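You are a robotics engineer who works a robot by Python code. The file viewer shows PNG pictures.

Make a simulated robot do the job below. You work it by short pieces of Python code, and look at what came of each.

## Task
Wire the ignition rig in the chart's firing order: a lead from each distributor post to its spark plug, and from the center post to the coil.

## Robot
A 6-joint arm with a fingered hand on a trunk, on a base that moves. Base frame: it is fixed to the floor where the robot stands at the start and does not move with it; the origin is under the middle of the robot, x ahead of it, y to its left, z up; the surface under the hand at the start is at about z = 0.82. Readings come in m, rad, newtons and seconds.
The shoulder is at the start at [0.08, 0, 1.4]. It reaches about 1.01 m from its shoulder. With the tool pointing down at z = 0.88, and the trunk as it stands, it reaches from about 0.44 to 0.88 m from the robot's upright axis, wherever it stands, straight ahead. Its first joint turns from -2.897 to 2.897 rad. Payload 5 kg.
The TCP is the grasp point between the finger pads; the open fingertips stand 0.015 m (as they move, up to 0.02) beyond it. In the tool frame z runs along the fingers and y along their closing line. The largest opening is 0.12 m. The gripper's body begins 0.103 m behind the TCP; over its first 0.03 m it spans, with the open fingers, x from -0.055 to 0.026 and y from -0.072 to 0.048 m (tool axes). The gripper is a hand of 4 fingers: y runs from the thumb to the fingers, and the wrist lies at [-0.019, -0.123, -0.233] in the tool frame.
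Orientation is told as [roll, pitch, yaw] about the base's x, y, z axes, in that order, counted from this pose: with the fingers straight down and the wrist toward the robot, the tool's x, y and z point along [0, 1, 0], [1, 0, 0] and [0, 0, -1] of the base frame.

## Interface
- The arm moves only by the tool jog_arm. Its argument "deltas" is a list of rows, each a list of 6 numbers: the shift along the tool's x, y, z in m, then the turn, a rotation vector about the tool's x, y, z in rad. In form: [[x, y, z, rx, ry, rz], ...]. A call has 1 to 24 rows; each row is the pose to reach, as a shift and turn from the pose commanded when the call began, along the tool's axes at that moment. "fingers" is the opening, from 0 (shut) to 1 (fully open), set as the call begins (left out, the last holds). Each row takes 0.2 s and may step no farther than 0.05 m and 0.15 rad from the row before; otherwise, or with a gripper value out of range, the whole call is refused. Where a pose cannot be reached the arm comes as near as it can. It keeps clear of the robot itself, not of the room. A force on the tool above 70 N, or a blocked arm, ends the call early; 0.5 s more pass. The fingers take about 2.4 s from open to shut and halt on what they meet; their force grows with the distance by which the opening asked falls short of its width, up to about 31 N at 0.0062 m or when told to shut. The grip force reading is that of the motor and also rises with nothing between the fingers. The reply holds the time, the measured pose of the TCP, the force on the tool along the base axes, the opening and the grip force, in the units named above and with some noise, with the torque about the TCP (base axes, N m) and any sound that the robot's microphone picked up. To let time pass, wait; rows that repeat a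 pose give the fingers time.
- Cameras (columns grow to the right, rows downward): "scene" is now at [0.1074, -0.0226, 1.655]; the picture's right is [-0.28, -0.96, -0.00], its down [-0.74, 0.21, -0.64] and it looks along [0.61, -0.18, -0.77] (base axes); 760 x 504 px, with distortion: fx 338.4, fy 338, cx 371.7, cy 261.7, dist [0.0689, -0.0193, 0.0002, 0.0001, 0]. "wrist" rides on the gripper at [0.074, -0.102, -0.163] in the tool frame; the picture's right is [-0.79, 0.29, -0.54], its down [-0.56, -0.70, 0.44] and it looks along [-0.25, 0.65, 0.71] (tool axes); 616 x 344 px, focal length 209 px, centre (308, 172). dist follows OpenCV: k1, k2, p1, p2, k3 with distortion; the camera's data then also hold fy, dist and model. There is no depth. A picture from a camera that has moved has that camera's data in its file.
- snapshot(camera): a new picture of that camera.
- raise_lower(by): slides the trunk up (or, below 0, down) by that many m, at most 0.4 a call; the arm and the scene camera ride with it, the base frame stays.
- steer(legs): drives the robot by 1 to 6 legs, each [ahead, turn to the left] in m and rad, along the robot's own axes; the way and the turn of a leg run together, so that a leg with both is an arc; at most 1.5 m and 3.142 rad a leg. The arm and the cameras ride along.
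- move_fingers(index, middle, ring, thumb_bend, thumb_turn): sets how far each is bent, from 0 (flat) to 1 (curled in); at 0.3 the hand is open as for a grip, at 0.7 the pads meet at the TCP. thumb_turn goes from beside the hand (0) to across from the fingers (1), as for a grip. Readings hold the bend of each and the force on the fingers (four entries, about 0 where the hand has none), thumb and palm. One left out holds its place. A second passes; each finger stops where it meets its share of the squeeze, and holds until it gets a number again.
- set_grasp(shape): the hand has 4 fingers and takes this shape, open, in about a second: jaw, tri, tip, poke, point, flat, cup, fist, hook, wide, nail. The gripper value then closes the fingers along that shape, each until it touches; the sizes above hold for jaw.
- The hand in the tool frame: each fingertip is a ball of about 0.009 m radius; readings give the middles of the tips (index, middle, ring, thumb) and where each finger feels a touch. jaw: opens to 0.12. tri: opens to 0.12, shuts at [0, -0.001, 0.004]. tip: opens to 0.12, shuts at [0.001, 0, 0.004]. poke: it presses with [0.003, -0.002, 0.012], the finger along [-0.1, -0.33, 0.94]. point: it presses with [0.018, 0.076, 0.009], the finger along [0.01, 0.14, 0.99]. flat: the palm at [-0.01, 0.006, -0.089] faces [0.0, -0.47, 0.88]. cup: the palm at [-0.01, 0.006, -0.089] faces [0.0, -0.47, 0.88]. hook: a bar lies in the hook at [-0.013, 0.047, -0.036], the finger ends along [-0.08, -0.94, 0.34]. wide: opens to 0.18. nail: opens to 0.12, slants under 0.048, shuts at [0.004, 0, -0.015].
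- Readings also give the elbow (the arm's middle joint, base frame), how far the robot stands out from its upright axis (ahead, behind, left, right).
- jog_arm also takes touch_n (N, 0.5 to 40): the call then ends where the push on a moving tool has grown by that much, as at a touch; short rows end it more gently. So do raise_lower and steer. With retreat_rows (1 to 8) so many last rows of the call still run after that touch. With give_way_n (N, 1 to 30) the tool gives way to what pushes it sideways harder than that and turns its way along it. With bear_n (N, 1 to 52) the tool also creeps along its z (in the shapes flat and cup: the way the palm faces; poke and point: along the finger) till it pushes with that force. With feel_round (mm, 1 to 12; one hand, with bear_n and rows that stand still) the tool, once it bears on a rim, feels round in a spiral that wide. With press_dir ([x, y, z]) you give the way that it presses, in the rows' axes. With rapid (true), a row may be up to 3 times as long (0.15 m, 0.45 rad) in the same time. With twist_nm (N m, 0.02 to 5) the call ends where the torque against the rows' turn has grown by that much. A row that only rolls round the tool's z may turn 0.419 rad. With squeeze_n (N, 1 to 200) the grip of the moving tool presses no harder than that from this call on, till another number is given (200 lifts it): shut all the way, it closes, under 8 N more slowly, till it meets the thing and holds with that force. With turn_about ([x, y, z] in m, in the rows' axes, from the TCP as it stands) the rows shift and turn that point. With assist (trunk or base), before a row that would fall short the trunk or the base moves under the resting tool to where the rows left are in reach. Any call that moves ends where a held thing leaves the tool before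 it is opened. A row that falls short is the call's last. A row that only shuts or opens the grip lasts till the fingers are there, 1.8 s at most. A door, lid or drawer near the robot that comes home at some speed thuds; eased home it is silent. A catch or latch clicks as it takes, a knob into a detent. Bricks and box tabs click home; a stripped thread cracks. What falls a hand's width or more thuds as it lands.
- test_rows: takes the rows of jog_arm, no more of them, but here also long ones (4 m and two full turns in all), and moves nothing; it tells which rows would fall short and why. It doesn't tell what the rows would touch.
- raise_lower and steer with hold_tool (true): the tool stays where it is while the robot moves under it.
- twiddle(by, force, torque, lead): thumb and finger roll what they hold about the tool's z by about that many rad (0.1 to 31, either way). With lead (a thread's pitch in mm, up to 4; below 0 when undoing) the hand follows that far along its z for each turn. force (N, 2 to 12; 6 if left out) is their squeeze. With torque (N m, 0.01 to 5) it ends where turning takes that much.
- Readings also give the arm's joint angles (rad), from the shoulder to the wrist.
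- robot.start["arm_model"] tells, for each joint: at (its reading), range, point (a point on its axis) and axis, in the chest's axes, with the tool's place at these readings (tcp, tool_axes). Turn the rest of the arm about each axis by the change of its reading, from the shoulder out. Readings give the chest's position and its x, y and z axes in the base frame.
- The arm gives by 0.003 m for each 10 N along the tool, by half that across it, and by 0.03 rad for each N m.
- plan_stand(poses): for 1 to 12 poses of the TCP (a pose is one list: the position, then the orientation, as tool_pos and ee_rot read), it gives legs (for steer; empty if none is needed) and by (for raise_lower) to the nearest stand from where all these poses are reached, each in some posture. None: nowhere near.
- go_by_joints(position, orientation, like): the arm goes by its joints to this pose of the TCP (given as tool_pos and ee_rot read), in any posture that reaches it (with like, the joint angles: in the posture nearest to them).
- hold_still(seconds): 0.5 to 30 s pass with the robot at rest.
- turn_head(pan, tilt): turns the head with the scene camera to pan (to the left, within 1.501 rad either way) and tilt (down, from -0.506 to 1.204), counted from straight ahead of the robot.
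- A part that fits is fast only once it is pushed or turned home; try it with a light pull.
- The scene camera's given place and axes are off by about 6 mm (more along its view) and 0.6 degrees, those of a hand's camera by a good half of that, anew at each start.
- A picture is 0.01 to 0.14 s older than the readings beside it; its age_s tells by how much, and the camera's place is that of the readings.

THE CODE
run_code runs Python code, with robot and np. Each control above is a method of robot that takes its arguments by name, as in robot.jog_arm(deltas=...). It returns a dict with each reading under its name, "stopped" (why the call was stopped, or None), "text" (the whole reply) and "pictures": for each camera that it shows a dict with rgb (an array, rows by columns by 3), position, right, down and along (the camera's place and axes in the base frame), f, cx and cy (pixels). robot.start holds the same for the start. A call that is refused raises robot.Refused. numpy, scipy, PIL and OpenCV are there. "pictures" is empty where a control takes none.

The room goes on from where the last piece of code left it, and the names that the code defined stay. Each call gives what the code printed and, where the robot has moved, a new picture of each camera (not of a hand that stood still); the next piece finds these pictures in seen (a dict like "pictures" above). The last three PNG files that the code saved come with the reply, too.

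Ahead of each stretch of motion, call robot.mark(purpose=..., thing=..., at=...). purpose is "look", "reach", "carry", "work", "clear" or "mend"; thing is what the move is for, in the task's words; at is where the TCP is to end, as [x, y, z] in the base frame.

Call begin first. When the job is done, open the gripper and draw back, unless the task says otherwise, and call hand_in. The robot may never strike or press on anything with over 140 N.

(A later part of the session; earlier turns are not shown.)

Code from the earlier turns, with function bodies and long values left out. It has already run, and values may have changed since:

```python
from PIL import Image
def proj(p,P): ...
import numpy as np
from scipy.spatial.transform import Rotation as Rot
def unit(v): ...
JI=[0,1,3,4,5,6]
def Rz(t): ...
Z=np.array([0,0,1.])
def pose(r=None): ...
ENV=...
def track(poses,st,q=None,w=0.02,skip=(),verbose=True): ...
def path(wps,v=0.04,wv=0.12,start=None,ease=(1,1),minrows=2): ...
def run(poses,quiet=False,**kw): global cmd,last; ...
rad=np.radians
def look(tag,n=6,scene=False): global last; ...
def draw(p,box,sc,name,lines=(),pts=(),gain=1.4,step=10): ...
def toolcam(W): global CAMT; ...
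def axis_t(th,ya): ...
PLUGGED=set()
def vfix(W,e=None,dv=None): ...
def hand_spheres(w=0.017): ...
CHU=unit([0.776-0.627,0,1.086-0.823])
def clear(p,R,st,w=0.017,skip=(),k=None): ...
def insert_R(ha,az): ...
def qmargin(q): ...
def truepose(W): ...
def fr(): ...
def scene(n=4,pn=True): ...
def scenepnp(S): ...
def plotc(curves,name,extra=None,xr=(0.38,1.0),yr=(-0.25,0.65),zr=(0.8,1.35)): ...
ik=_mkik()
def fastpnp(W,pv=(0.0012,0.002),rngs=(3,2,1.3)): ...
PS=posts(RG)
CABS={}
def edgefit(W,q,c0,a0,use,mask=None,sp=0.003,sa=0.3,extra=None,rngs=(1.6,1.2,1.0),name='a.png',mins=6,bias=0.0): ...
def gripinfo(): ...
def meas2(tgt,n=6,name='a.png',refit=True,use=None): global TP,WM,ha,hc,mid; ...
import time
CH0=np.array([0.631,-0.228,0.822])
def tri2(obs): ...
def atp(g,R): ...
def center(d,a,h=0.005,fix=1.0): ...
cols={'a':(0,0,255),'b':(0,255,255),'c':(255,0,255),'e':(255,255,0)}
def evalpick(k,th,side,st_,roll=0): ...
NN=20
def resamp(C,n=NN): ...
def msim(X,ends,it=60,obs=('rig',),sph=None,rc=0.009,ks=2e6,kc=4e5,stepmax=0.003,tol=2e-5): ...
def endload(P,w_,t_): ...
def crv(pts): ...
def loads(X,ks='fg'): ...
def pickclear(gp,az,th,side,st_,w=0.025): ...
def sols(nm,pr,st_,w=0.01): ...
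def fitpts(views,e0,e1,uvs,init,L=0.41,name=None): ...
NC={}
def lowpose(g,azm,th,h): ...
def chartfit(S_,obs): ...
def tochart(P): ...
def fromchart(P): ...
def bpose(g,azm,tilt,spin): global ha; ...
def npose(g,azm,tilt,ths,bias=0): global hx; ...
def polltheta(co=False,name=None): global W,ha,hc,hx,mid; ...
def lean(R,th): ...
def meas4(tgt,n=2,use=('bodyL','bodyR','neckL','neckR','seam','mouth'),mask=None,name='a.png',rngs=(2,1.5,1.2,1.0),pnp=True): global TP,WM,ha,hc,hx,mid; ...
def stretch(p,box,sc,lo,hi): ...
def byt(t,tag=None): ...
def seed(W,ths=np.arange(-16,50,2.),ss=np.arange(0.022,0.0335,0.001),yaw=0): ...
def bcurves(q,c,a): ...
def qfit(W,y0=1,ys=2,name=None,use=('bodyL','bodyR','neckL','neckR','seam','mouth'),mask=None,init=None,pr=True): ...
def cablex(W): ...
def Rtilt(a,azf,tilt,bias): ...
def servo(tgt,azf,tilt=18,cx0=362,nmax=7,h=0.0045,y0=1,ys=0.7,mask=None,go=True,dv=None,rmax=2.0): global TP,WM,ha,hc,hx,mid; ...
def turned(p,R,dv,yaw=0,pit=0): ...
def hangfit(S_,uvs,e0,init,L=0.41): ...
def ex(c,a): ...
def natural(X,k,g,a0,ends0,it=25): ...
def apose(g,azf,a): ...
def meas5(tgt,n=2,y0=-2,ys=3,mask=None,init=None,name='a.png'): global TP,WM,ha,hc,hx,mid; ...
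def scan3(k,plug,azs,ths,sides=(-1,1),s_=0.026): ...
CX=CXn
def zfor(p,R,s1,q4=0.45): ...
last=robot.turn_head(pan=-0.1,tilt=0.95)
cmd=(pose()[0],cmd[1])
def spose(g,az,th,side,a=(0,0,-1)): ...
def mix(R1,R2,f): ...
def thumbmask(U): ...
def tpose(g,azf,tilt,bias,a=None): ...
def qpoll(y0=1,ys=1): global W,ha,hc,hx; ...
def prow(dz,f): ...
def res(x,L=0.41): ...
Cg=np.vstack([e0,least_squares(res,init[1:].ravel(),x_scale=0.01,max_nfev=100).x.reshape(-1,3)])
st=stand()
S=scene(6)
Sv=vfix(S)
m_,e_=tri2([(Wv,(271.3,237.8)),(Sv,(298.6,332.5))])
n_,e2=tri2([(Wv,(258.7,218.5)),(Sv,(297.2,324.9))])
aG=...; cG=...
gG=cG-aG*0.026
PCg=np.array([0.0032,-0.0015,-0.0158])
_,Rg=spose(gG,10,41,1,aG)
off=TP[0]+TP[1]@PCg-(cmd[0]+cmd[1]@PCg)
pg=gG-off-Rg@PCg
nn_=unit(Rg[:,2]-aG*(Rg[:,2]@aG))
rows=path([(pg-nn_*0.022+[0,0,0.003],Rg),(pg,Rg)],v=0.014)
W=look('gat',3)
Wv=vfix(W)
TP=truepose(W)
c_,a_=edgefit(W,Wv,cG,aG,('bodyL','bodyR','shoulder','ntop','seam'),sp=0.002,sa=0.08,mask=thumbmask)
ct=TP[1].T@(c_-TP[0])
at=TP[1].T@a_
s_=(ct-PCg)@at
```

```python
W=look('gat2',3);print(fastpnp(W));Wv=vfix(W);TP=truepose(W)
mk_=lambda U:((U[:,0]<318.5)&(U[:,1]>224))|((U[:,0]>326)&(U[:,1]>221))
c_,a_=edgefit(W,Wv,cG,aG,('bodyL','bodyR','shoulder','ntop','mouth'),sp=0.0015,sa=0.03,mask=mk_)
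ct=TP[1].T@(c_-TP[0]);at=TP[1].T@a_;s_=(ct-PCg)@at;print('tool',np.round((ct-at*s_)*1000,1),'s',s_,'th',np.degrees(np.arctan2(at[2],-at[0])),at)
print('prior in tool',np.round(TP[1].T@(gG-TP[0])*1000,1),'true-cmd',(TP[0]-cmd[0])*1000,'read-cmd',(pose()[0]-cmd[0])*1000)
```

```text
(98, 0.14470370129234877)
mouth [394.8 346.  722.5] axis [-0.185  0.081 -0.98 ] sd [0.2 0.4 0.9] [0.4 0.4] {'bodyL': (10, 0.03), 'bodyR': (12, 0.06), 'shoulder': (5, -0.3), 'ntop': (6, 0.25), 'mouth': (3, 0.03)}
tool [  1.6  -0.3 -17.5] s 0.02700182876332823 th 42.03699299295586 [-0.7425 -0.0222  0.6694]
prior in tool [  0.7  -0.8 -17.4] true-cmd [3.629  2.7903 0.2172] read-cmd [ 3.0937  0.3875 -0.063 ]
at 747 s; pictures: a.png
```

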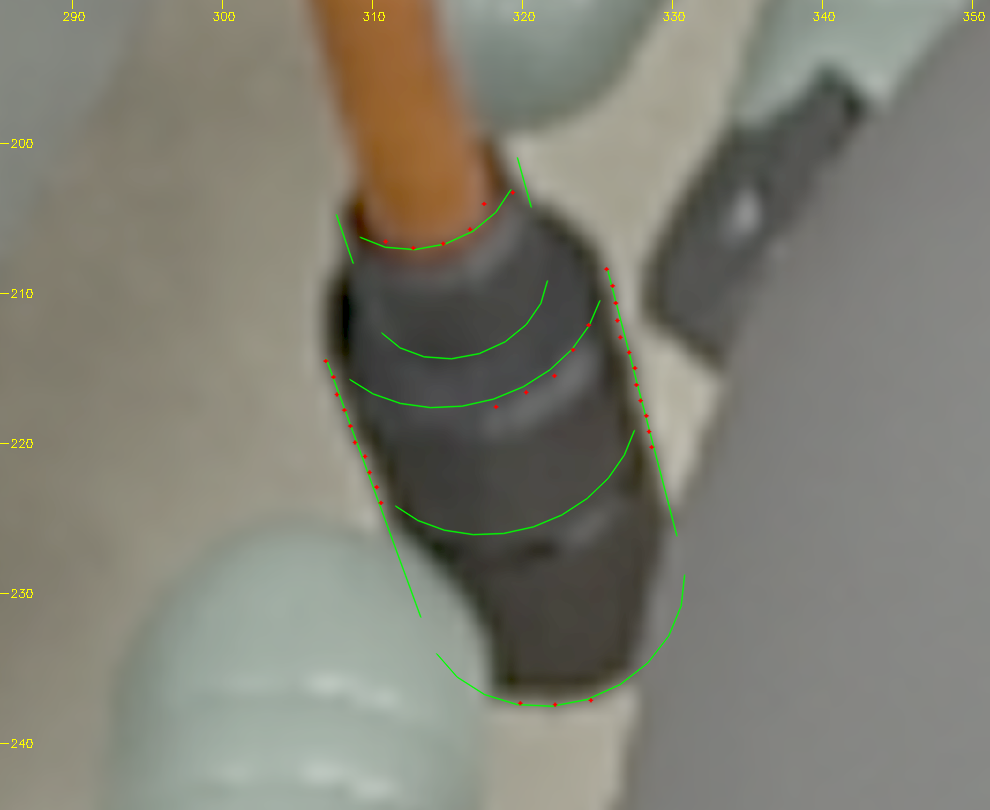

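```python
p0,Rk=cmd;pn=p0+Rk@(np.array([-0.0017,0.0008,-0.0018])+at*0.0006)
r=run([(pn,Rk)]*7,fingers=0,squeeze_n=8);fr()
W=look('gcl',3);print(fastpnp(W));TP=truepose(W);ft=np.array(last['fingertips']);mid=(ft[0]*10.5+ft[3]*9)/19.5;print(mid)
hc,ha=edgefit(W,toolcam(W),PCg+at*0.026,at,('bodyL','bodyR','shoulder','ntop'),sp=0.002,sa=0.1,mask=thumbmask,extra=lambda c,a:[((c-a*0.025)[1]-mid[1])/0.0007])
gripinfo()
```

```text
t 749.3 stop None pos [0.4068 0.3431 0.7361] err [3.7 0.8 2.4] [ 0.001 -0.003 -0.007] F [0.0, -0.7, 0.5] w 0.0102 gf 8.4
   {'mean force': [0.14, -0.32, -0.06], 'touch': [[0.0039, 0.006, -0.0134], None, None, [0.0032, -0.0106, -0.0168]], "joints allow a turn about the tool's z of": [0.349, -1.92]}
  fingers [6.7, 0.0, 0.0, 0.0, 6.6, 0.0] [0.0055, 0.0117, -0.0144] [0.0032, -0.0184, -0.017] [[0.0039, 0.006, -0.0134], None, None, [0.0032, -0.0106, -0.0168]]
(99, 0.160808974240539)
[ 0.0044 -0.0022 -0.0156]
mouth [-15.8  -2.5   1.9] axis [-0.744 -0.014  0.668] sd [0.7 0.6 1. ] [1.4 1.4] {'bodyR': (18, -0.0), 'shoulder': (3, 0.03), 'ntop': (6, 0.13)}
s 26.8 off [-0.4  0.  -0.4] theta 41.9 yaw -0.8
at 749 s; pictures: scene, wrist, a.png
```

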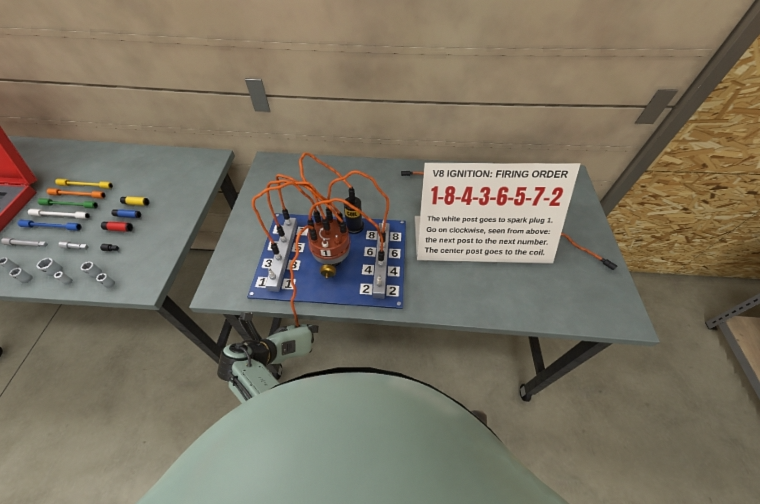

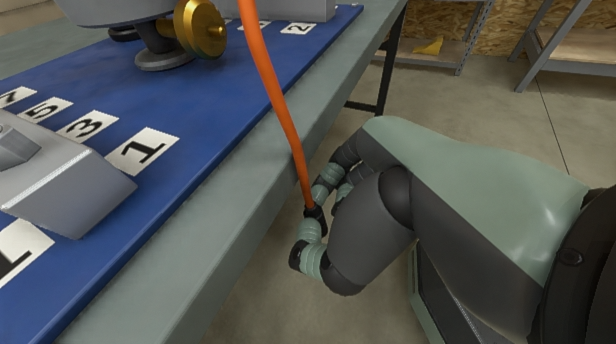

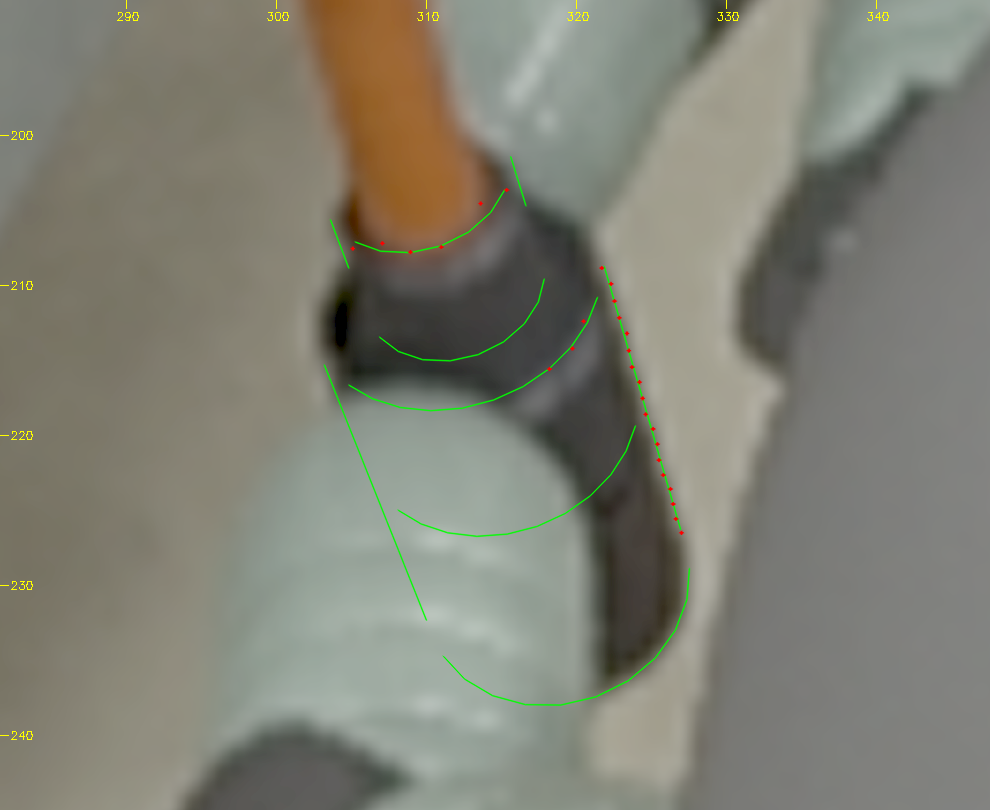

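```python
AXP=np.array([0.0040,-0.0022,-0.0160]);hc=AXP+ha*0.0268
NECK=0.043
def simcarry(wps,X0,ks='abcefg',step=0.02,pr=True,it=25,obs=('rig',)):
    X={k:X0[k].copy() for k in ks};k_=ks[-1];out=[]
    E={k:((X[k][0].copy(),Z),(X[k][-1].copy(),Z)) for k in ks}
    for i in range(1,len(wps)):
        (g0,z0,a0),(g1,z1,a1)=wps[i-1],wps[i];n=max(1,int(np.ceil(np.linalg.norm(np.subtract(g1,g0))/step)))
        for j in range(1,n+1):
            f=j/n;g=np.array(g0)*(1-f)+np.array(g1)*f;az=z0*(1-f)+z1*f;a=unit(unit(a0)*(1-f)+unit(a1)*f)
            E[k_]=(E[k_][0],(g-a*(NECK-0.026),-a));X=msim(X,E,it=it,obs=obs,stepmax=0.004)
        p,R=apose(g,az,a);M=endload(X[k_],1,-a);out.append(X)
        if pr: print(np.round(g,3),'az',az,'a',np.round(a,2),'My %.1f Mn %.1f'%(M@R[:,1],M@np.cross(R[:,1],a)),'top z %.3f'%X[k_][:,2].max())
    return out
e0=PS['P1']+[0,0,0.027];a0=TP[1]@ha;g0=TP[0]+TP[1]@AXP;print(g0,a0)
X0=dict(NC);X0['g']=resamp(np.vstack([Cg[:-1],g0-a0*0.017]),NN);print(X0['g'].shape)
t0=time.time()
wA=[(g0,10,a0),((0.375,0.33,0.80),12,(-0.25,0.05,-1)),((0.375,0.29,0.90),18,(-0.35,-0.05,-1)),((0.41,0.19,1.0),35,(-0.4,-0.3,-1)),((0.50,0.09,1.08),55,(-0.2,-0.6,-1)),((0.60,0.05,1.12),65,(0.1,-0.7,-1)),((0.70,0.08,1.10),62,(0.5,-0.5,-1)),((0.716,0.10,1.02),60,(0.3,-0.2,-1)),((0.716,0.106,0.94),58,(0,0,-1))]
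oA=simcarry(wA,X0);print(time.time()-t0)
cols={'a':(200,0,0),'b':(0,150,0),'c':(0,0,200),'d':(150,150,0),'e':(150,0,150),'f':(0,150,150),'g':(255,120,0),'h':(255,0,255),'i':(80,80,80)}
plotc([(oA[-1][k],cols[k]) for k in oA[-1]]+[(o['g'],(255,200,150)) for o in oA[:-1]],'a.png',xr=(0.35,0.85),yr=(-0.1,0.5),zr=(0.8,1.3))
```

```text
[0.399  0.3446 0.7497] [-0.1859  0.0727 -0.9799]
(21, 3)
Traceback (most recent call last):
  File "code446", line 18, in <module>
    oA=simcarry(wA,X0);print(time.time()-t0)
  File "code446", line 10, in simcarry
    E[k_]=(E[k_][0],(g-a*(NECK-0.026),-a));X=msim(X,E,it=it,obs=obs,stepmax=0.004)
                                             ~~~~^^^^^^^^^^^^^^^^^^^^^^^^^^^^^^^^^
  File "code333", line 11, in msim
    names=list(X);n1=NN+1;x=np.array([X[k] for k in names]);nv=x.size;wl=1/ELL**3
                            ~~~~~~~~^^^^^^^^^^^^^^^^^^^^^^^
ValueError: setting an array element with a sequence. The requested array has an inhomogeneous shape after 1 dimensions. The detected shape was (6,) + inhomogeneous part.
at 749 s; pictures: none, as the robot has not moved
```

```python
print({k:(v.shape,np.round(v[[0,-1]],3).tolist(),round(float(np.linalg.norm(np.diff(v,axis=0),axis=1).sum()),3)) for k,v in NC.items()})
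X0={k:resamp(CABS[k],NN) for k in 'abcdef'};X0['g']=resamp(np.vstack([Cg[:-1],g0-a0*0.017]),NN)
t0=time.time();oA=simcarry(wA,X0);print(time.time()-t0)
cols={'a':(200,0,0),'b':(0,150,0),'c':(0,0,200),'d':(150,150,0),'e':(150,0,150),'f':(0,150,150),'g':(255,120,0),'h':(255,0,255),'i':(80,80,80)}
plotc([(oA[-1][k],cols[k]) for k in oA[-1]]+[(o['g'],(255,200,150)) for o in oA[:-1]],'a.png',xr=(0.35,0.85),yr=(-0.1,0.5),zr=(0.8,1.3))
```

```text
{'a': ((60, 3), [[0.611, 0.263, 1.016], [0.749, 0.209, 1.007]], 0.397), 'b': ((60, 3), [[0.646, 0.106, 0.932], [0.657, 0.263, 1.01]], 0.407), 'c': ((60, 3), [[0.646, 0.422, 0.932], [0.643, 0.231, 1.01]], 0.394), 'd': ((60, 3), [[0.643, 0.296, 1.01], [0.575, 0.421, 0.932]], 0.405), 'e': ((60, 3), [[0.716, 0.422, 0.932], [0.611, 0.217, 1.01]], 0.399), 'f': ((60, 3), [[0.611, 0.309, 1.01], [0.576, 0.106, 0.932]], 0.408)}
[0.375 0.33  0.8  ] az 12.0 a [-0.24  0.05 -0.97] My 2.2 Mn -1.0 top z 1.070
[0.375 0.29  0.9  ] az 18.0 a [-0.33 -0.05 -0.94] My 5.4 Mn -2.0 top z 1.119
[0.41 0.19 1.  ] az 35.0 a [-0.36 -0.27 -0.89] My 5.4 Mn -0.7 top z 1.170
[0.5  0.09 1.08] az 55.0 a [-0.17 -0.51 -0.85] My 0.7 Mn 0.0 top z 1.198
[0.6  0.05 1.12] az 65.0 a [ 0.08 -0.57 -0.82] My -3.0 Mn -1.8 top z 1.208
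[0.7  0.08 1.1 ] az 62.0 a [ 0.41 -0.41 -0.82] My -1.2 Mn -1.9 top z 1.197
[0.716 0.1   1.02 ] az 60.0 a [ 0.28 -0.19 -0.94] My -0.3 Mn -0.7 top z 1.165
<string>:7: RuntimeWarning: invalid value encountered in divide
[0.716 0.106 0.94 ] az 58.0 a [ 0.  0. -1.] My nan Mn nan top z 1.125
11.076452493667603
at 749 s; pictures: a.png
```

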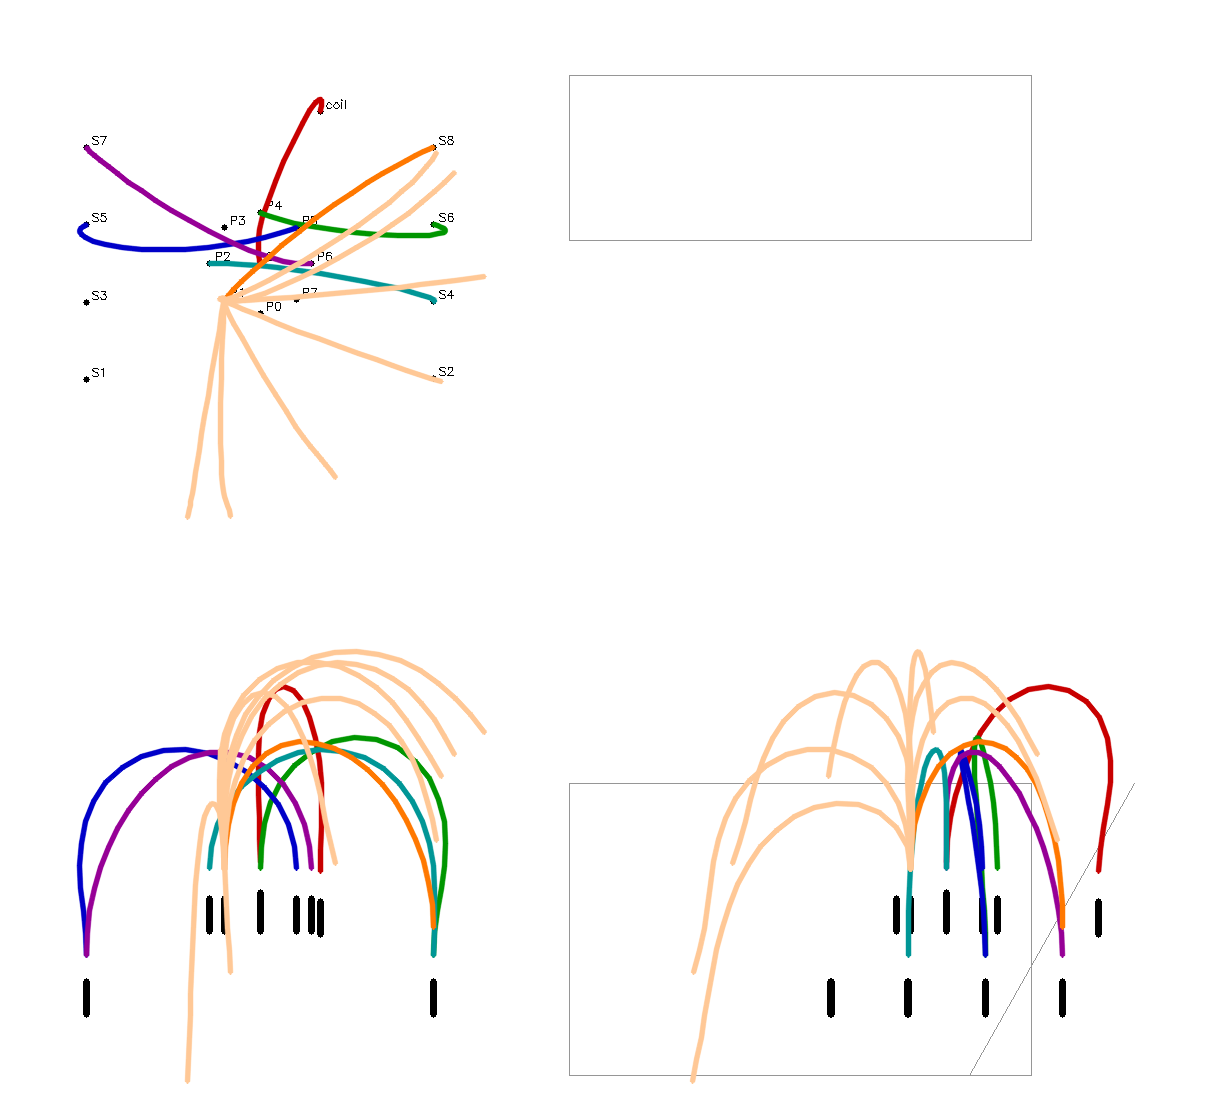

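```python
def apose(g,azf,a):
    R0v=insert_R(ha,rad(azf));a=unit(a);ax=np.cross(-Z,a);n=np.linalg.norm(ax)
    R_=(Rot.from_rotvec(ax/n*np.arccos(-a[2])).as_matrix() if n>1e-7 else np.eye(3))@R0v;return (np.array(g)-R_@AXP,R_)
wB=[(g0,10,a0),((0.372,0.335,0.785),12,(-0.15,0.05,-1)),((0.372,0.30,0.88),20,(-0.08,0,-1)),((0.42,0.21,0.99),35,(-0.05,-0.1,-1)),((0.51,0.11,1.06),55,(0,-0.4,-1)),((0.61,0.055,1.08),65,(0.25,-0.35,-1)),((0.695,0.075,1.06),64,(0.35,-0.25,-1)),((0.716,0.10,1.0),60,(0.18,-0.1,-1)),((0.716,0.106,0.948),58,(0.03,-0.02,-1))]
oB=simcarry(wB,X0)
for zc in (1.46,1.52):
    s1=(st[0],st[1],st[2],zc)
    for w_ in wB[1:]: 
        pr=apose(*w_);kk=ik(*pr,s1,False);print(zc,w_[0],[(np.round(u[0][JI],2).tolist(),round(float(qmargin(u[0])),2)) for u in kk if u[0][5]<0],clear(*pr,s1,0.01)[:3])
```

```text
[0.372 0.335 0.785] az 12.0 a [-0.15  0.05 -0.99] My -0.2 Mn -0.1 top z 1.062
[0.372 0.3   0.88 ] az 20.0 a [-0.08  0.   -1.  ] My 1.6 Mn -0.7 top z 1.105
[0.42 0.21 0.99] az 35.0 a [-0.05 -0.1  -0.99] My 2.2 Mn -0.6 top z 1.167
[0.51 0.11 1.06] az 55.0 a [ 0.   -0.37 -0.93] My 0.6 Mn -0.1 top z 1.195
[0.61  0.055 1.08 ] az 65.0 a [ 0.23 -0.32 -0.92] My -3.5 Mn -2.3 top z 1.191
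[0.695 0.075 1.06 ] az 64.0 a [ 0.32 -0.23 -0.92] My -2.0 Mn -2.7 top z 1.179
[0.716 0.1   1.   ] az 60.0 a [ 0.18 -0.1  -0.98] My -0.9 Mn -1.9 top z 1.155
[0.716 0.106 0.948] az 58.0 a [ 0.03 -0.02 -1.  ] My -2.5 Mn -3.4 top z 1.130
1.46 (0.372, 0.335, 0.785) [([-0.78, 0.09, 1.25, -0.88, -1.42, 2.76], 0.25)] [(0.0239, 'table', 'index'), (0.0619, 'board', 'index'), (0.1111, 'rig', 'thumb')]
1.46 (0.372, 0.3, 0.88) [([-0.73, -0.1, 1.7, -0.93, -1.42, 2.45], 0.17)] [(0.0603, 'table', 'index'), (0.0781, 'board', 'index'), (0.1053, 'rig', 'index')]
1.46 (0.42, 0.21, 0.99) [([-0.33, -0.23, 2.12, -0.67, -1.15, 1.72], 0.04)] [(0.1169, 'rig', 'itip'), (0.1305, 'cab_f', 'index'), (0.1577, 'table', 'curl')]
1.46 (0.51, 0.11, 1.06) [([0.17, -0.0, 2.15, -0.07, -1.15, 0.68], 0.27)] [(0.0427, 'cab_f', 'index'), (0.108, 'cab_b', 'index'), (0.1311, 'rig', 'itip')]
1.46 (0.61, 0.055, 1.08) [([0.4, 0.21, 1.83, 0.43, -0.95, 0.22], 0.48)] [(0.0494, 'cab_f', 'thumb'), (0.0549, 'cab_b', 'itip'), (0.1228, 'chart', 'index')]
1.46 (0.695, 0.075, 1.06) [([0.35, 0.36, 1.47, 0.6, -0.66, 0.11], 0.63)] [(-0.0007, 'cab_b', 'thumb'), (0.0456, 'chart', 'curl'), (0.0656, 'cab_f', 'thumb')]
1.46 (0.716, 0.1, 1.0) [([0.3, 0.42, 1.25, 0.54, -0.59, 0.32], 0.69)] [(-0.0144, 'cab_b', 'thumb'), (0.0186, 'chart', 'palm'), (0.0358, 'cab_f', 'cam')]
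1.46 (0.716, 0.106, 0.948) [([0.29, 0.46, 1.1, 0.51, -0.6, 0.43], 0.73)] [(-0.0068, 'cab_b', 'thumb'), (0.0029, 'chart', 'palm'), (0.0209, 'cab_f', 'cam')]
1.52 (0.372, 0.335, 0.785) [([-0.78, 0.17, 0.95, -0.92, -1.28, 2.93], 0.07)] [(0.0239, 'table', 'index'), (0.0619, 'board', 'index'), (0.1111, 'rig', 'thumb')]
1.52 (0.372, 0.3, 0.88) [([-0.73, -0.07, 1.49, -0.96, -1.32, 2.6], 0.2)] [(0.0603, 'table', 'index'), (0.0781, 'board', 'index'), (0.1053, 'rig', 'index')]
1.52 (0.42, 0.21, 0.99) [([-0.33, -0.24, 1.96, -0.73, -1.01, 1.85], 0.03)] [(0.1169, 'rig', 'itip'), (0.1305, 'cab_f', 'index'), (0.1577, 'table', 'curl')]
1.52 (0.51, 0.11, 1.06) [([0.17, -0.06, 2.02, -0.07, -0.97, 0.69], 0.21)] [(0.0427, 'cab_f', 'index'), (0.108, 'cab_b', 'index'), (0.1311, 'rig', 'itip')]
1.52 (0.61, 0.055, 1.08) [([0.4, 0.17, 1.7, 0.5, -0.79, 0.12], 0.44)] [(0.0494, 'cab_f', 'thumb'), (0.0549, 'cab_b', 'itip'), (0.1228, 'chart', 'index')]
1.52 (0.695, 0.075, 1.06) [([0.35, 0.35, 1.31, 0.76, -0.52, -0.08], 0.62)] [(-0.0007, 'cab_b', 'thumb'), (0.0456, 'chart', 'curl'), (0.0656, 'cab_f', 'thumb')]
1.52 (0.716, 0.1, 1.0) [([0.3, 0.43, 1.05, 0.74, -0.44, 0.09], 0.7)] [(-0.0144, 'cab_b', 'thumb'), (0.0186, 'chart', 'palm'), (0.0358, 'cab_f', 'cam')]
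1.52 (0.716, 0.106, 0.948) [([0.29, 0.51, 0.84, 0.73, -0.43, 0.18], 0.78)] [(-0.0068, 'cab_b', 'thumb'), (0.0029, 'chart', 'palm'), (0.0209, 'cab_f', 'cam')]
at 749 s; pictures: none, as the robot has not moved
```

```python
print(CX,CH0,CHU)
S=scene(8);scenepnp(S);Sv=vfix(S)
Image.fromarray(draw(S,(240,130,440,310),5.5,None,lines=[(proj(Sv,CABS[k]),(0,255,0)) for k in 'abcdef'],gain=1.2)).save('a.png')
```

```text
[0.0068 0.0152 0.0491] [ 0.631 -0.228  0.822] [0.4929 0.     0.8701]
at 749 s; pictures: a.png
```

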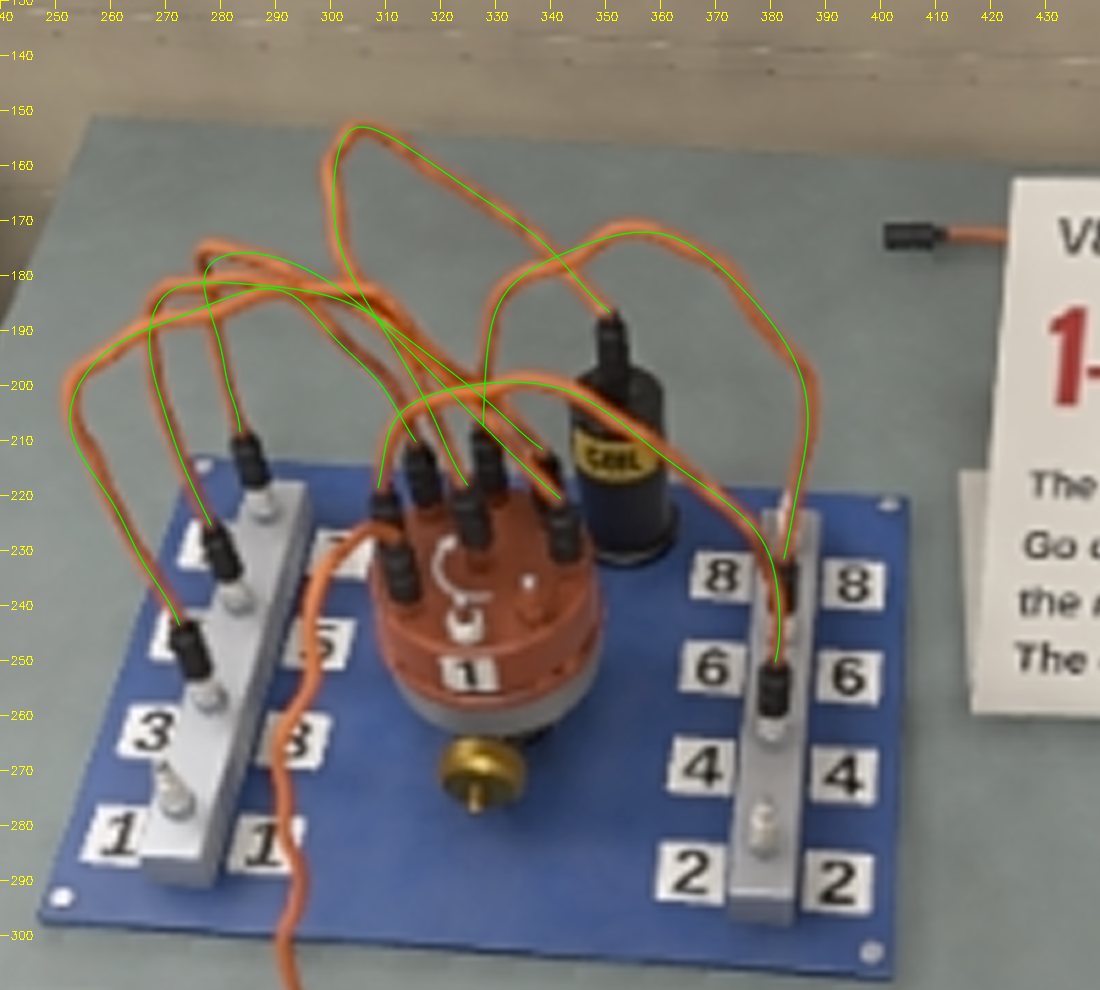

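```python
C0=np.array([CH0+[0,y,0]+CHU*h for y,h in((.21,.305),(-.21,.305),(-.21,0),(.21,0),(.21,.305))]);ce=np.array([0.72,CH0[1],0]);Cn=(C0-ce)@Rz(CX[2]).T+ce+[CX[0],CX[1],0];print(np.round(Cn,3),[float(ENV['chart'](c[None])[0]) for c in Cn])
Image.fromarray(draw(S,(400,150,600,280),6,None,lines=[(proj(Sv,resamp(Cn,200)),(0,255,0))],gain=1.0)).save('a.png')
Sp,Nn_=hand_spheres(0.0095)
def cl(pr,names): 
    P=pr[0]+Sp[:,:3]@pr[1].T;return [float((ENV[n](P)-Sp[:,3]).min()) for n in names]
PLUGGED.discard('S8')
for z,dxy,a in [(0.915,(0,0),(0,0,-1)),(0.935,(0,0),(0,0,-1)),(0.945,(0,0),(0,0,-1)),(0.97,(0.005,-0.003),(0.1,-0.05,-1)),(1.0,(0.012,-0.01),(0.18,-0.1,-1)),(1.03,(0.012,-0.02),(0.25,-0.15,-1)),(1.06,(0.0,-0.04),(0.35,-0.25,-1))]:
    print(z,[(az,np.round(np.array(cl(apose((0.716+dxy[0],0.106+dxy[1],z),az,a),('chart','cab_b','rig')))*1000).astype(int).tolist()) for az in (48,52,56,60,65,70,76)])
```

```text
[[ 0.778 -0.     1.087]
 [ 0.798 -0.42   1.087]
 [ 0.648 -0.427  0.822]
 [ 0.628 -0.007  0.822]
 [ 0.778 -0.     1.087]] [-0.0009999999999998899, -0.0009999999999999454, 0.0, 0.0, -0.0009999999999998899]
0.915 [(48, [7, -7, 2]), (52, [5, -5, 2]), (56, [3, -2, 2]), (60, [1, 0, 2]), (65, [-1, 3, 2]), (70, [-3, 4, 2]), (76, [-7, 8, 2])]
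0.935 [(48, [9, -11, 17]), (52, [5, -8, 17]), (56, [3, -5, 16]), (60, [1, -3, 15]), (65, [0, 0, 14]), (70, [-3, 2, 14]), (76, [-5, 5, 15])]
0.945 [(48, [12, -13, 25]), (52, [7, -10, 24]), (56, [3, -7, 23]), (60, [1, -4, 22]), (65, [0, -2, 21]), (70, [-1, 0, 20]), (76, [-5, 4, 19])]
0.97 [(48, [16, -15, 43]), (52, [11, -12, 42]), (56, [7, -9, 41]), (60, [2, -6, 40]), (65, [-2, -3, 39]), (70, [-3, 0, 38]), (76, [-3, 3, 38])]
1.0 [(48, [21, -11, 67]), (52, [17, -8, 66]), (56, [12, -5, 65]), (60, [7, -3, 65]), (65, [1, 0, 64]), (70, [-4, 3, 64]), (76, [-9, 6, 65])]
1.03 [(48, [22, -5, 90]), (52, [21, -3, 89]), (56, [18, -1, 89]), (60, [15, 1, 89]), (65, [12, 3, 89]), (70, [10, 7, 90]), (76, [5, 12, 90])]
1.06 [(48, [36, 6, 112]), (52, [33, 8, 112]), (56, [31, 11, 112]), (60, [28, 13, 113]), (65, [25, 16, 113]), (70, [22, 18, 115]), (76, [19, 21, 116])]
at 749 s; pictures: a.png
```

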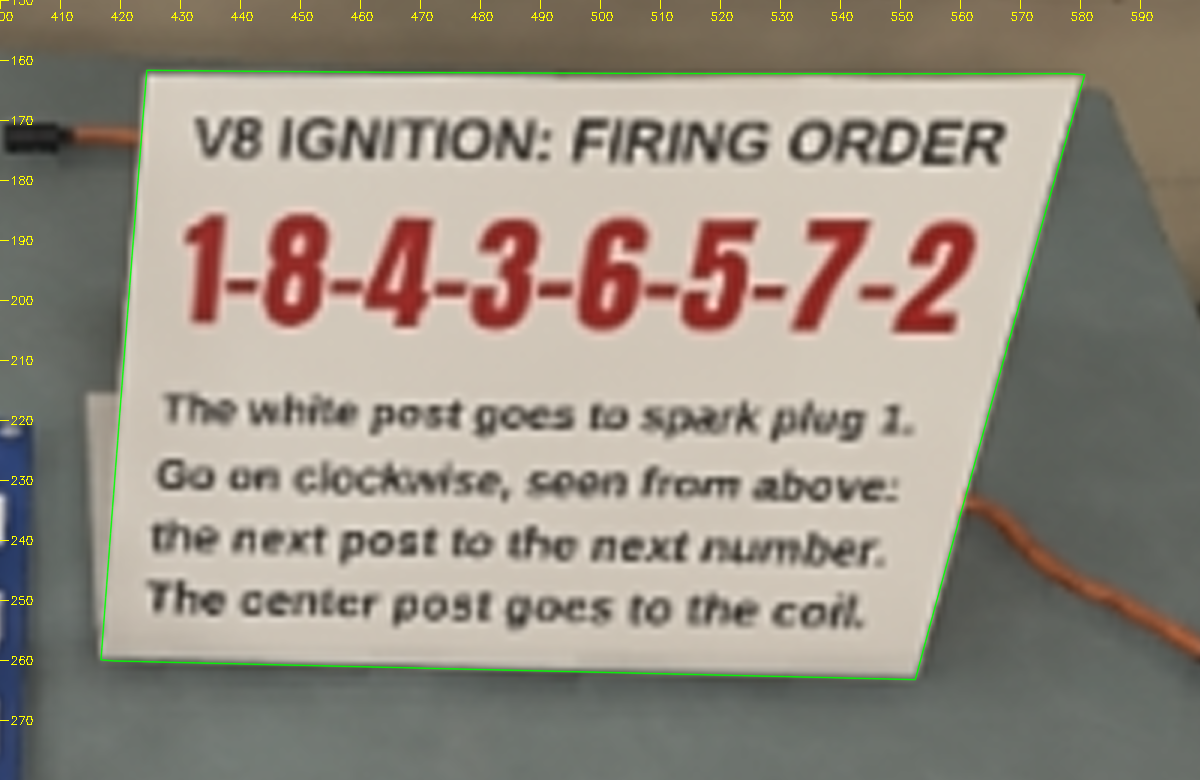

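```python
wC=[((0.376,0.338,0.775),12,(-0.16,0.05,-1)),((0.385,0.305,0.88),19,(-0.05,0,-1)),((0.44,0.205,0.985),36,(0.0,-0.1,-1)),((0.52,0.10,1.055),54,(0.05,-0.36,-1)),((0.62,0.045,1.085),64,(0.33,-0.3,-1)),((0.705,0.06,1.065),64,(0.38,-0.2,-1)),((0.729,0.090,1.015),57,(0.22,-0.08,-1)),((0.722,0.102,0.975),54,(0.08,-0.02,-1)),((0.716,0.106,0.948),53,(0.0,0.0,-1))]
rows=path([apose(*w_) for w_ in wC],v=0.028,wv=0.11);k=track(rows,st,w=0.0095)
print([np.round(np.array(cl(pr,('chart','cab_b','cab_f','table')))*1000).astype(int).tolist() for pr in rows[::2]])
oC=simcarry([wB[0]]+wC,X0)
```

```text
rows 31 joint margin 0.06 (11, 1) max dq 0.21 end q [ 0.26  0.44  0.    1.14  0.34 -0.6   0.66] 
 clear [(-0.01, 'cab_b', 'thumb', 29), (0.0069, 'chart', 'palm', 30), (0.015, 'table', 'index', 0), (0.0204, 'cab_f', 'cam', 30), (0.0258, 'rig', 'thumb', 30), (0.0535, 'board', 'index', 3)]
[[370, 340, 284, 15], [367, 327, 278, 19], [355, 300, 246, 28], [340, 270, 213, 69], [317, 238, 175, 106], [289, 204, 134, 136], [261, 172, 89, 167], [233, 139, 58, 195], [203, 108, 42, 217], [170, 83, 46, 233], [133, 68, 57, 242], [88, 43, 65, 239], [37, 17, 83, 223], [13, 0, 55, 186], [8, -9, 30, 135], [7, -10, 20, 109]]
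[0.376 0.338 0.775] az 12.0 a [-0.16  0.05 -0.99] My -0.2 Mn -0.1 top z 1.059
[0.385 0.305 0.88 ] az 19.0 a [-0.05  0.   -1.  ] My 2.3 Mn -1.1 top z 1.107
[0.44  0.205 0.985] az 36.0 a [ 0.  -0.1 -1. ] My 3.2 Mn -0.6 top z 1.167
[0.52  0.1   1.055] az 54.0 a [ 0.05 -0.34 -0.94] My -0.1 Mn -0.2 top z 1.191
[0.62  0.045 1.085] az 64.0 a [ 0.3  -0.27 -0.91] My -4.9 Mn -3.5 top z 1.188
[0.705 0.06  1.065] az 64.0 a [ 0.35 -0.18 -0.92] My -3.5 Mn -4.7 top z 1.174
[0.729 0.09  1.015] az 57.0 a [ 0.21 -0.08 -0.97] My -1.6 Mn -3.8 top z 1.155
[0.722 0.102 0.975] az 54.0 a [ 0.08 -0.02 -1.  ] My -1.3 Mn -3.4 top z 1.140
[0.716 0.106 0.948] az 53.0 a [ 0.  0. -1.] My -2.5 Mn -3.9 top z 1.128
at 749 s; pictures: none, as the robot has not moved
```

```python
wC=[((0.376,0.338,0.775),12,(-0.16,0.05,-1)),((0.39,0.305,0.88),19,(0.0,0,-1)),((0.445,0.205,0.985),36,(0.1,-0.05,-1)),((0.525,0.10,1.055),54,(0.03,-0.34,-1)),((0.62,0.045,1.085),62,(0.1,-0.52,-1)),((0.705,0.06,1.065),63,(0.25,-0.42,-1)),((0.729,0.090,1.015),58,(0.2,-0.22,-1)),((0.722,0.102,0.975),55,(0.08,-0.08,-1)),((0.716,0.106,0.948),53,(0.0,-0.01,-1))]
rows=path([apose(*w_) for w_ in wC],v=0.028,wv=0.11);k=track(rows,st,w=0.0095)
print([np.round(np.array(cl(pr,('chart','cab_b','cab_f','table')))*1000).astype(int).tolist() for pr in rows[-14:]])
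oC=simcarry([wB[0]]+wC,X0)
```

```text
rows 31 joint margin 0.03 (11, 1) max dq 0.27 end q [ 0.26  0.44  0.    1.14  0.33 -0.6   0.66] 
 clear [(-0.0104, 'cab_b', 'thumb', 29), (0.0072, 'chart', 'palm', 30), (0.015, 'table', 'index', 0), (0.0193, 'cab_f', 'cam', 30), (0.0258, 'rig', 'thumb', 30), (0.0522, 'board', 'index', 3)]
[[181, 90, 38, 227], [164, 79, 44, 235], [147, 73, 52, 242], [127, 66, 57, 247], [104, 56, 62, 248], [81, 41, 68, 243], [59, 27, 77, 235], [41, 15, 77, 223], [22, 7, 58, 205], [17, -1, 41, 184], [14, -6, 31, 163], [10, -10, 26, 138], [8, -10, 21, 119], [7, -10, 19, 109]]
[0.376 0.338 0.775] az 12.0 a [-0.16  0.05 -0.99] My -0.2 Mn -0.1 top z 1.059
[0.39  0.305 0.88 ] az 19.0 a [ 0.  0. -1.] My 2.1 Mn -1.0 top z 1.107
[0.445 0.205 0.985] az 36.0 a [ 0.1  -0.05 -0.99] My 2.1 Mn -0.4 top z 1.166
[0.525 0.1   1.055] az 54.0 a [ 0.03 -0.32 -0.95] My -0.1 Mn -0.3 top z 1.192
[0.62  0.045 1.085] az 62.0 a [ 0.09 -0.46 -0.88] My -2.7 Mn -2.2 top z 1.191
[0.705 0.06  1.065] az 63.0 a [ 0.22 -0.38 -0.9 ] My -2.2 Mn -3.2 top z 1.176
[0.729 0.09  1.015] az 58.0 a [ 0.19 -0.21 -0.96] My -1.0 Mn -2.4 top z 1.157
[0.722 0.102 0.975] az 55.0 a [ 0.08 -0.08 -0.99] My -0.8 Mn -2.6 top z 1.141
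[0.716 0.106 0.948] az 53.0 a [ 0.   -0.01 -1.  ] My -2.4 Mn -3.8 top z 1.128
at 749 s; pictures: none, as the robot has not moved
```

```python
wC[2]=((0.457,0.195,0.985),37,(0.08,-0.08,-1));wC[3]=((0.53,0.095,1.055),54,(0.03,-0.34,-1))
rows=path([apose(*w_) for w_ in wC[:5]]+[apose((0.712,0.066,1.055),62,(0.25,-0.38,-1))],v=0.031,wv=0.115);k=track(rows,st,w=0.0095)
robot.mark(purpose="carry",thing="free boot of the lead to plug 8",at=list(map(float,apose(*wC[-1])[0])))
assert len(rows)<=24 and k['margin']>0.02
r=run(rows,fingers=0,squeeze_n=19);fr()
USE1=('bodyR','shoulder','ntop','neckL','mouth')
d,a=meas2('S8',3,use=USE1)
```

```text
rows 24 joint margin 0.05 (10, 1) max dq 0.27 end q [ 0.32  0.41  0.    1.45  0.34 -0.71  0.27] 
 clear [(0.0111, 'cab_b', 'thumb', 23), (0.0153, 'table', 'index', 0), (0.0317, 'chart', 'curl', 23), (0.0369, 'cab_f', 'itip', 15), (0.0516, 'board', 'index', 3), (0.0755, 'rig', 'index', 7)]
t 754.5 stop None pos [0.7191 0.0671 1.042 ] err [-2.5 -1.1  0.4] [ 0.002  0.003 -0.007] F [-0.5, 0.3, -0.7] w 0.0084 gf 18.8
   {'touch': [[0.0043, 0.0069, -0.0134], None, None, [0.0035, -0.0111, -0.0176]], "joints allow a turn about the tool's z of": [2.618, -1.745]}
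  fingers [18.8, 0.0, 0.1, 0.0, 18.2, 0.0] [0.0055, 0.0117, -0.0144] [0.003, -0.0178, -0.0168] [[0.0043, 0.0069, -0.0134], None, None, [0.0035, -0.0111, -0.0176]]
mouth [-17.1  -1.9   2.4] axis [-0.752  0.018  0.659] sd [0.6 0.7 1.1] [0.4 0.5] {'bodyR': (17, -0.0), 'shoulder': (3, -0.07), 'ntop': (5, 0.03), 'neckL': (4, -0.12), 'mouth': (1, 0.01)}
s 27.9 off [-0.5 -0.5 -0.5] theta 41.3 yaw 1.0
pnp (29, 0.18091471135791026) true-cmd [-1.5 -1.9  0.4] true-read [ 0.9 -0.8 -0. ] | mouth-tip [  1.  -52.2 122.9] axis [ 0.24 -0.37 -0.9 ] tilt 26.1
at 755 s; pictures: scene, wrist, a.png
```

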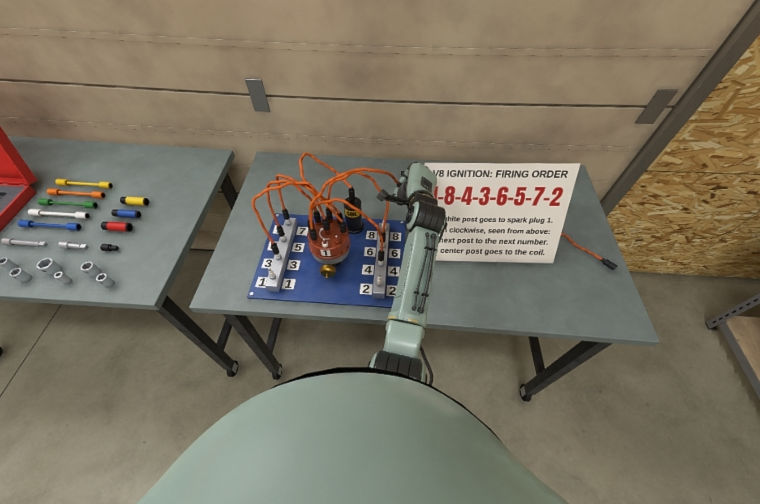

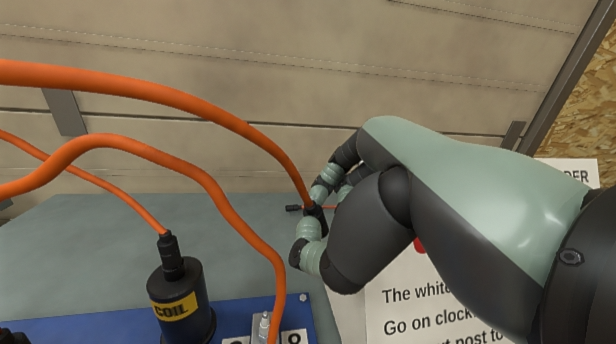

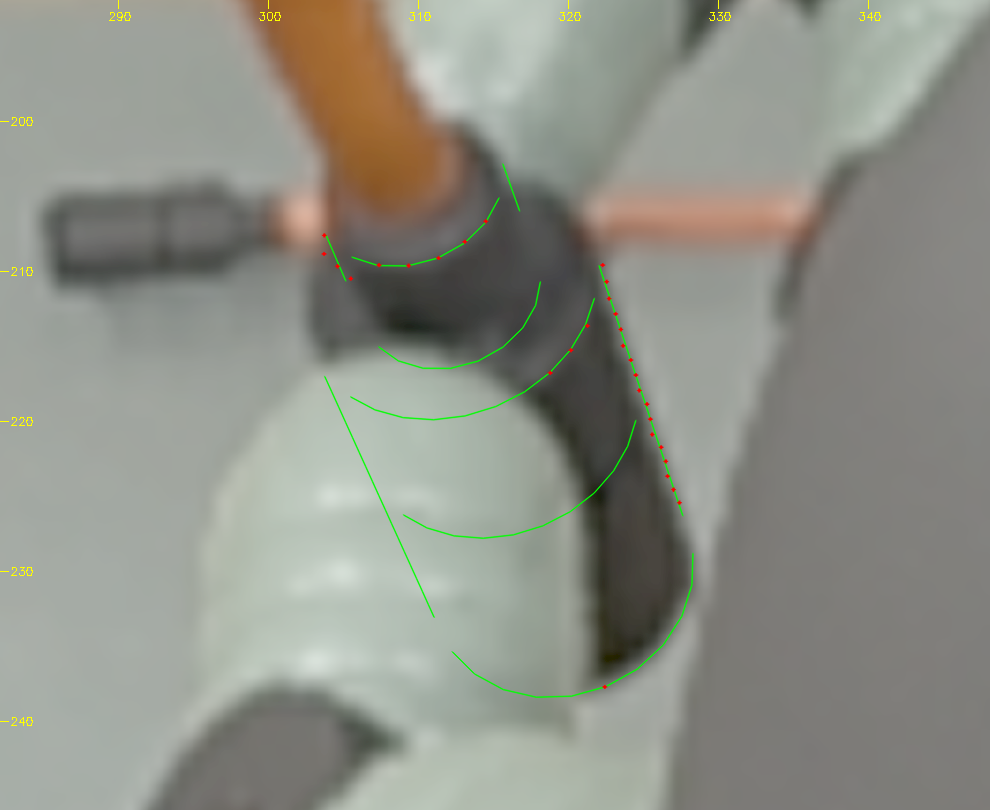

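```python
Wv=vfix(WM)
def vis(q,P): P=np.array(P);return proj(q,P[(P-q['position'])@q['along']>0.02])
Image.fromarray(draw(WM,(0,60,616,344),2,None,lines=[(vis(Wv,CABS['b']),(0,255,0)),(vis(Wv,CABS['a']),(0,255,0)),(vis(Wv,resamp(Cn[3:],50)),(0,255,255)),(vis(Wv,oC[5]['g']),(255,0,255))],pts=[(proj(Wv,PS['S8']),(255,0,0))],gain=1.0,step=50)).save('a.png')
```

```text
at 755 s; pictures: a.png
```

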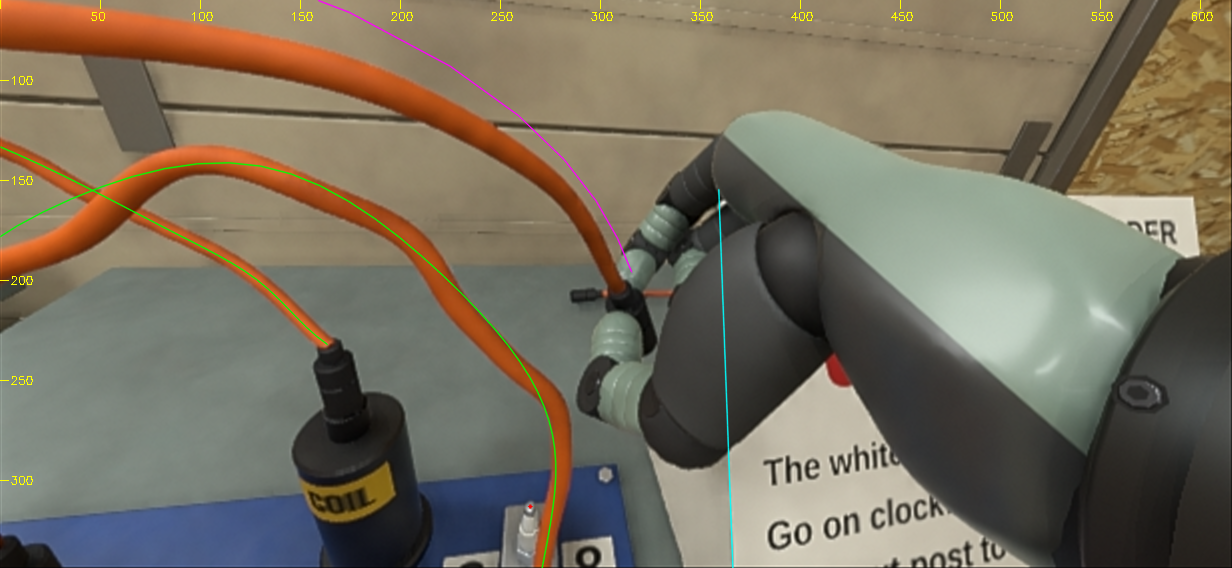

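```python
ha=axis_t(rad(180-41.5),0.0);ha=np.array([-np.cos(rad(41.5)),0,np.sin(rad(41.5))]);hc=AXP+ha*0.0272
wD=[((0.729,0.090,1.015),59,(0.2,-0.22,-1)),((0.723,0.102,0.975),56,(0.08,-0.08,-1)),((0.7165,0.1055,0.945),54.5,(0.0,-0.005,-1))]
rows=path([apose(*w_) for w_ in wD],v=0.014,wv=0.08);k=track(rows,st,w=0.0095)
r=run(rows);fr()
d,a=meas2('S8',4,use=USE1)
Image.fromarray(draw(WM,(200,140,420,344),5,None,pts=[(proj(vfix(WM),PS['S8']),(255,0,0))],gain=1.3,step=20)).save('b.png')
```

```text
rows 11 joint margin 0.70 (2, 1) max dq 0.05 end q [ 0.27  0.45  0.    1.12  0.38 -0.61  0.62] 
 clear [(-0.0086, 'cab_b', 'thumb', 7), (0.0045, 'chart', 'palm', 10), (0.0223, 'cab_f', 'cam', 10), (0.0238, 'rig', 'thumb', 10), (0.099, 'board', 'curl', 10), (0.104, 'cab_a', 'thumb', 6)]
t 757.2 stop None pos [0.7225 0.1085 0.9332] err [-1.2 -3.3  1.8] [-0.    -0.001 -0.003] F [0.2, -1.3, 0.8] w 0.0078 gf 18.7
   {'touch': [[0.0068, 0.0052, -0.0136], None, None, [0.0035, -0.01, -0.0169]], "joints allow a turn about the tool's z of": [1.571, -0.175]}
  fingers [18.6, 0.1, 0.0, 0.0, 18.6, 0.1] [0.0081, 0.0113, -0.0141] [0.0009, -0.0166, -0.0176] [[0.0068, 0.0052, -0.0136], None, None, [0.0035, -0.01, -0.0169]]
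mouth [-18.   -1.8   3.8] axis [-0.748  0.027  0.663] sd [1.  1.1 1.7] [0.5 0.6] {'bodyR': (16, 0.0), 'shoulder': (2, 0.12), 'ntop': (3, -0.09), 'neckL': (1, -0.22), 'mouth': (1, -0.06)}
s 30.0 off [-0.3 -1.  -0.4] theta 41.5 yaw 1.5
pnp (37, 0.11008925334516259) true-cmd [-1.9 -3.2  2.6] true-read [-0.7  0.   0.8] | mouth-tip [-1.  -3.9 10.7] axis [ 0.02 -0.02 -1.  ] tilt 1.7
at 757 s; pictures: scene, wrist, a.png, b.png
```

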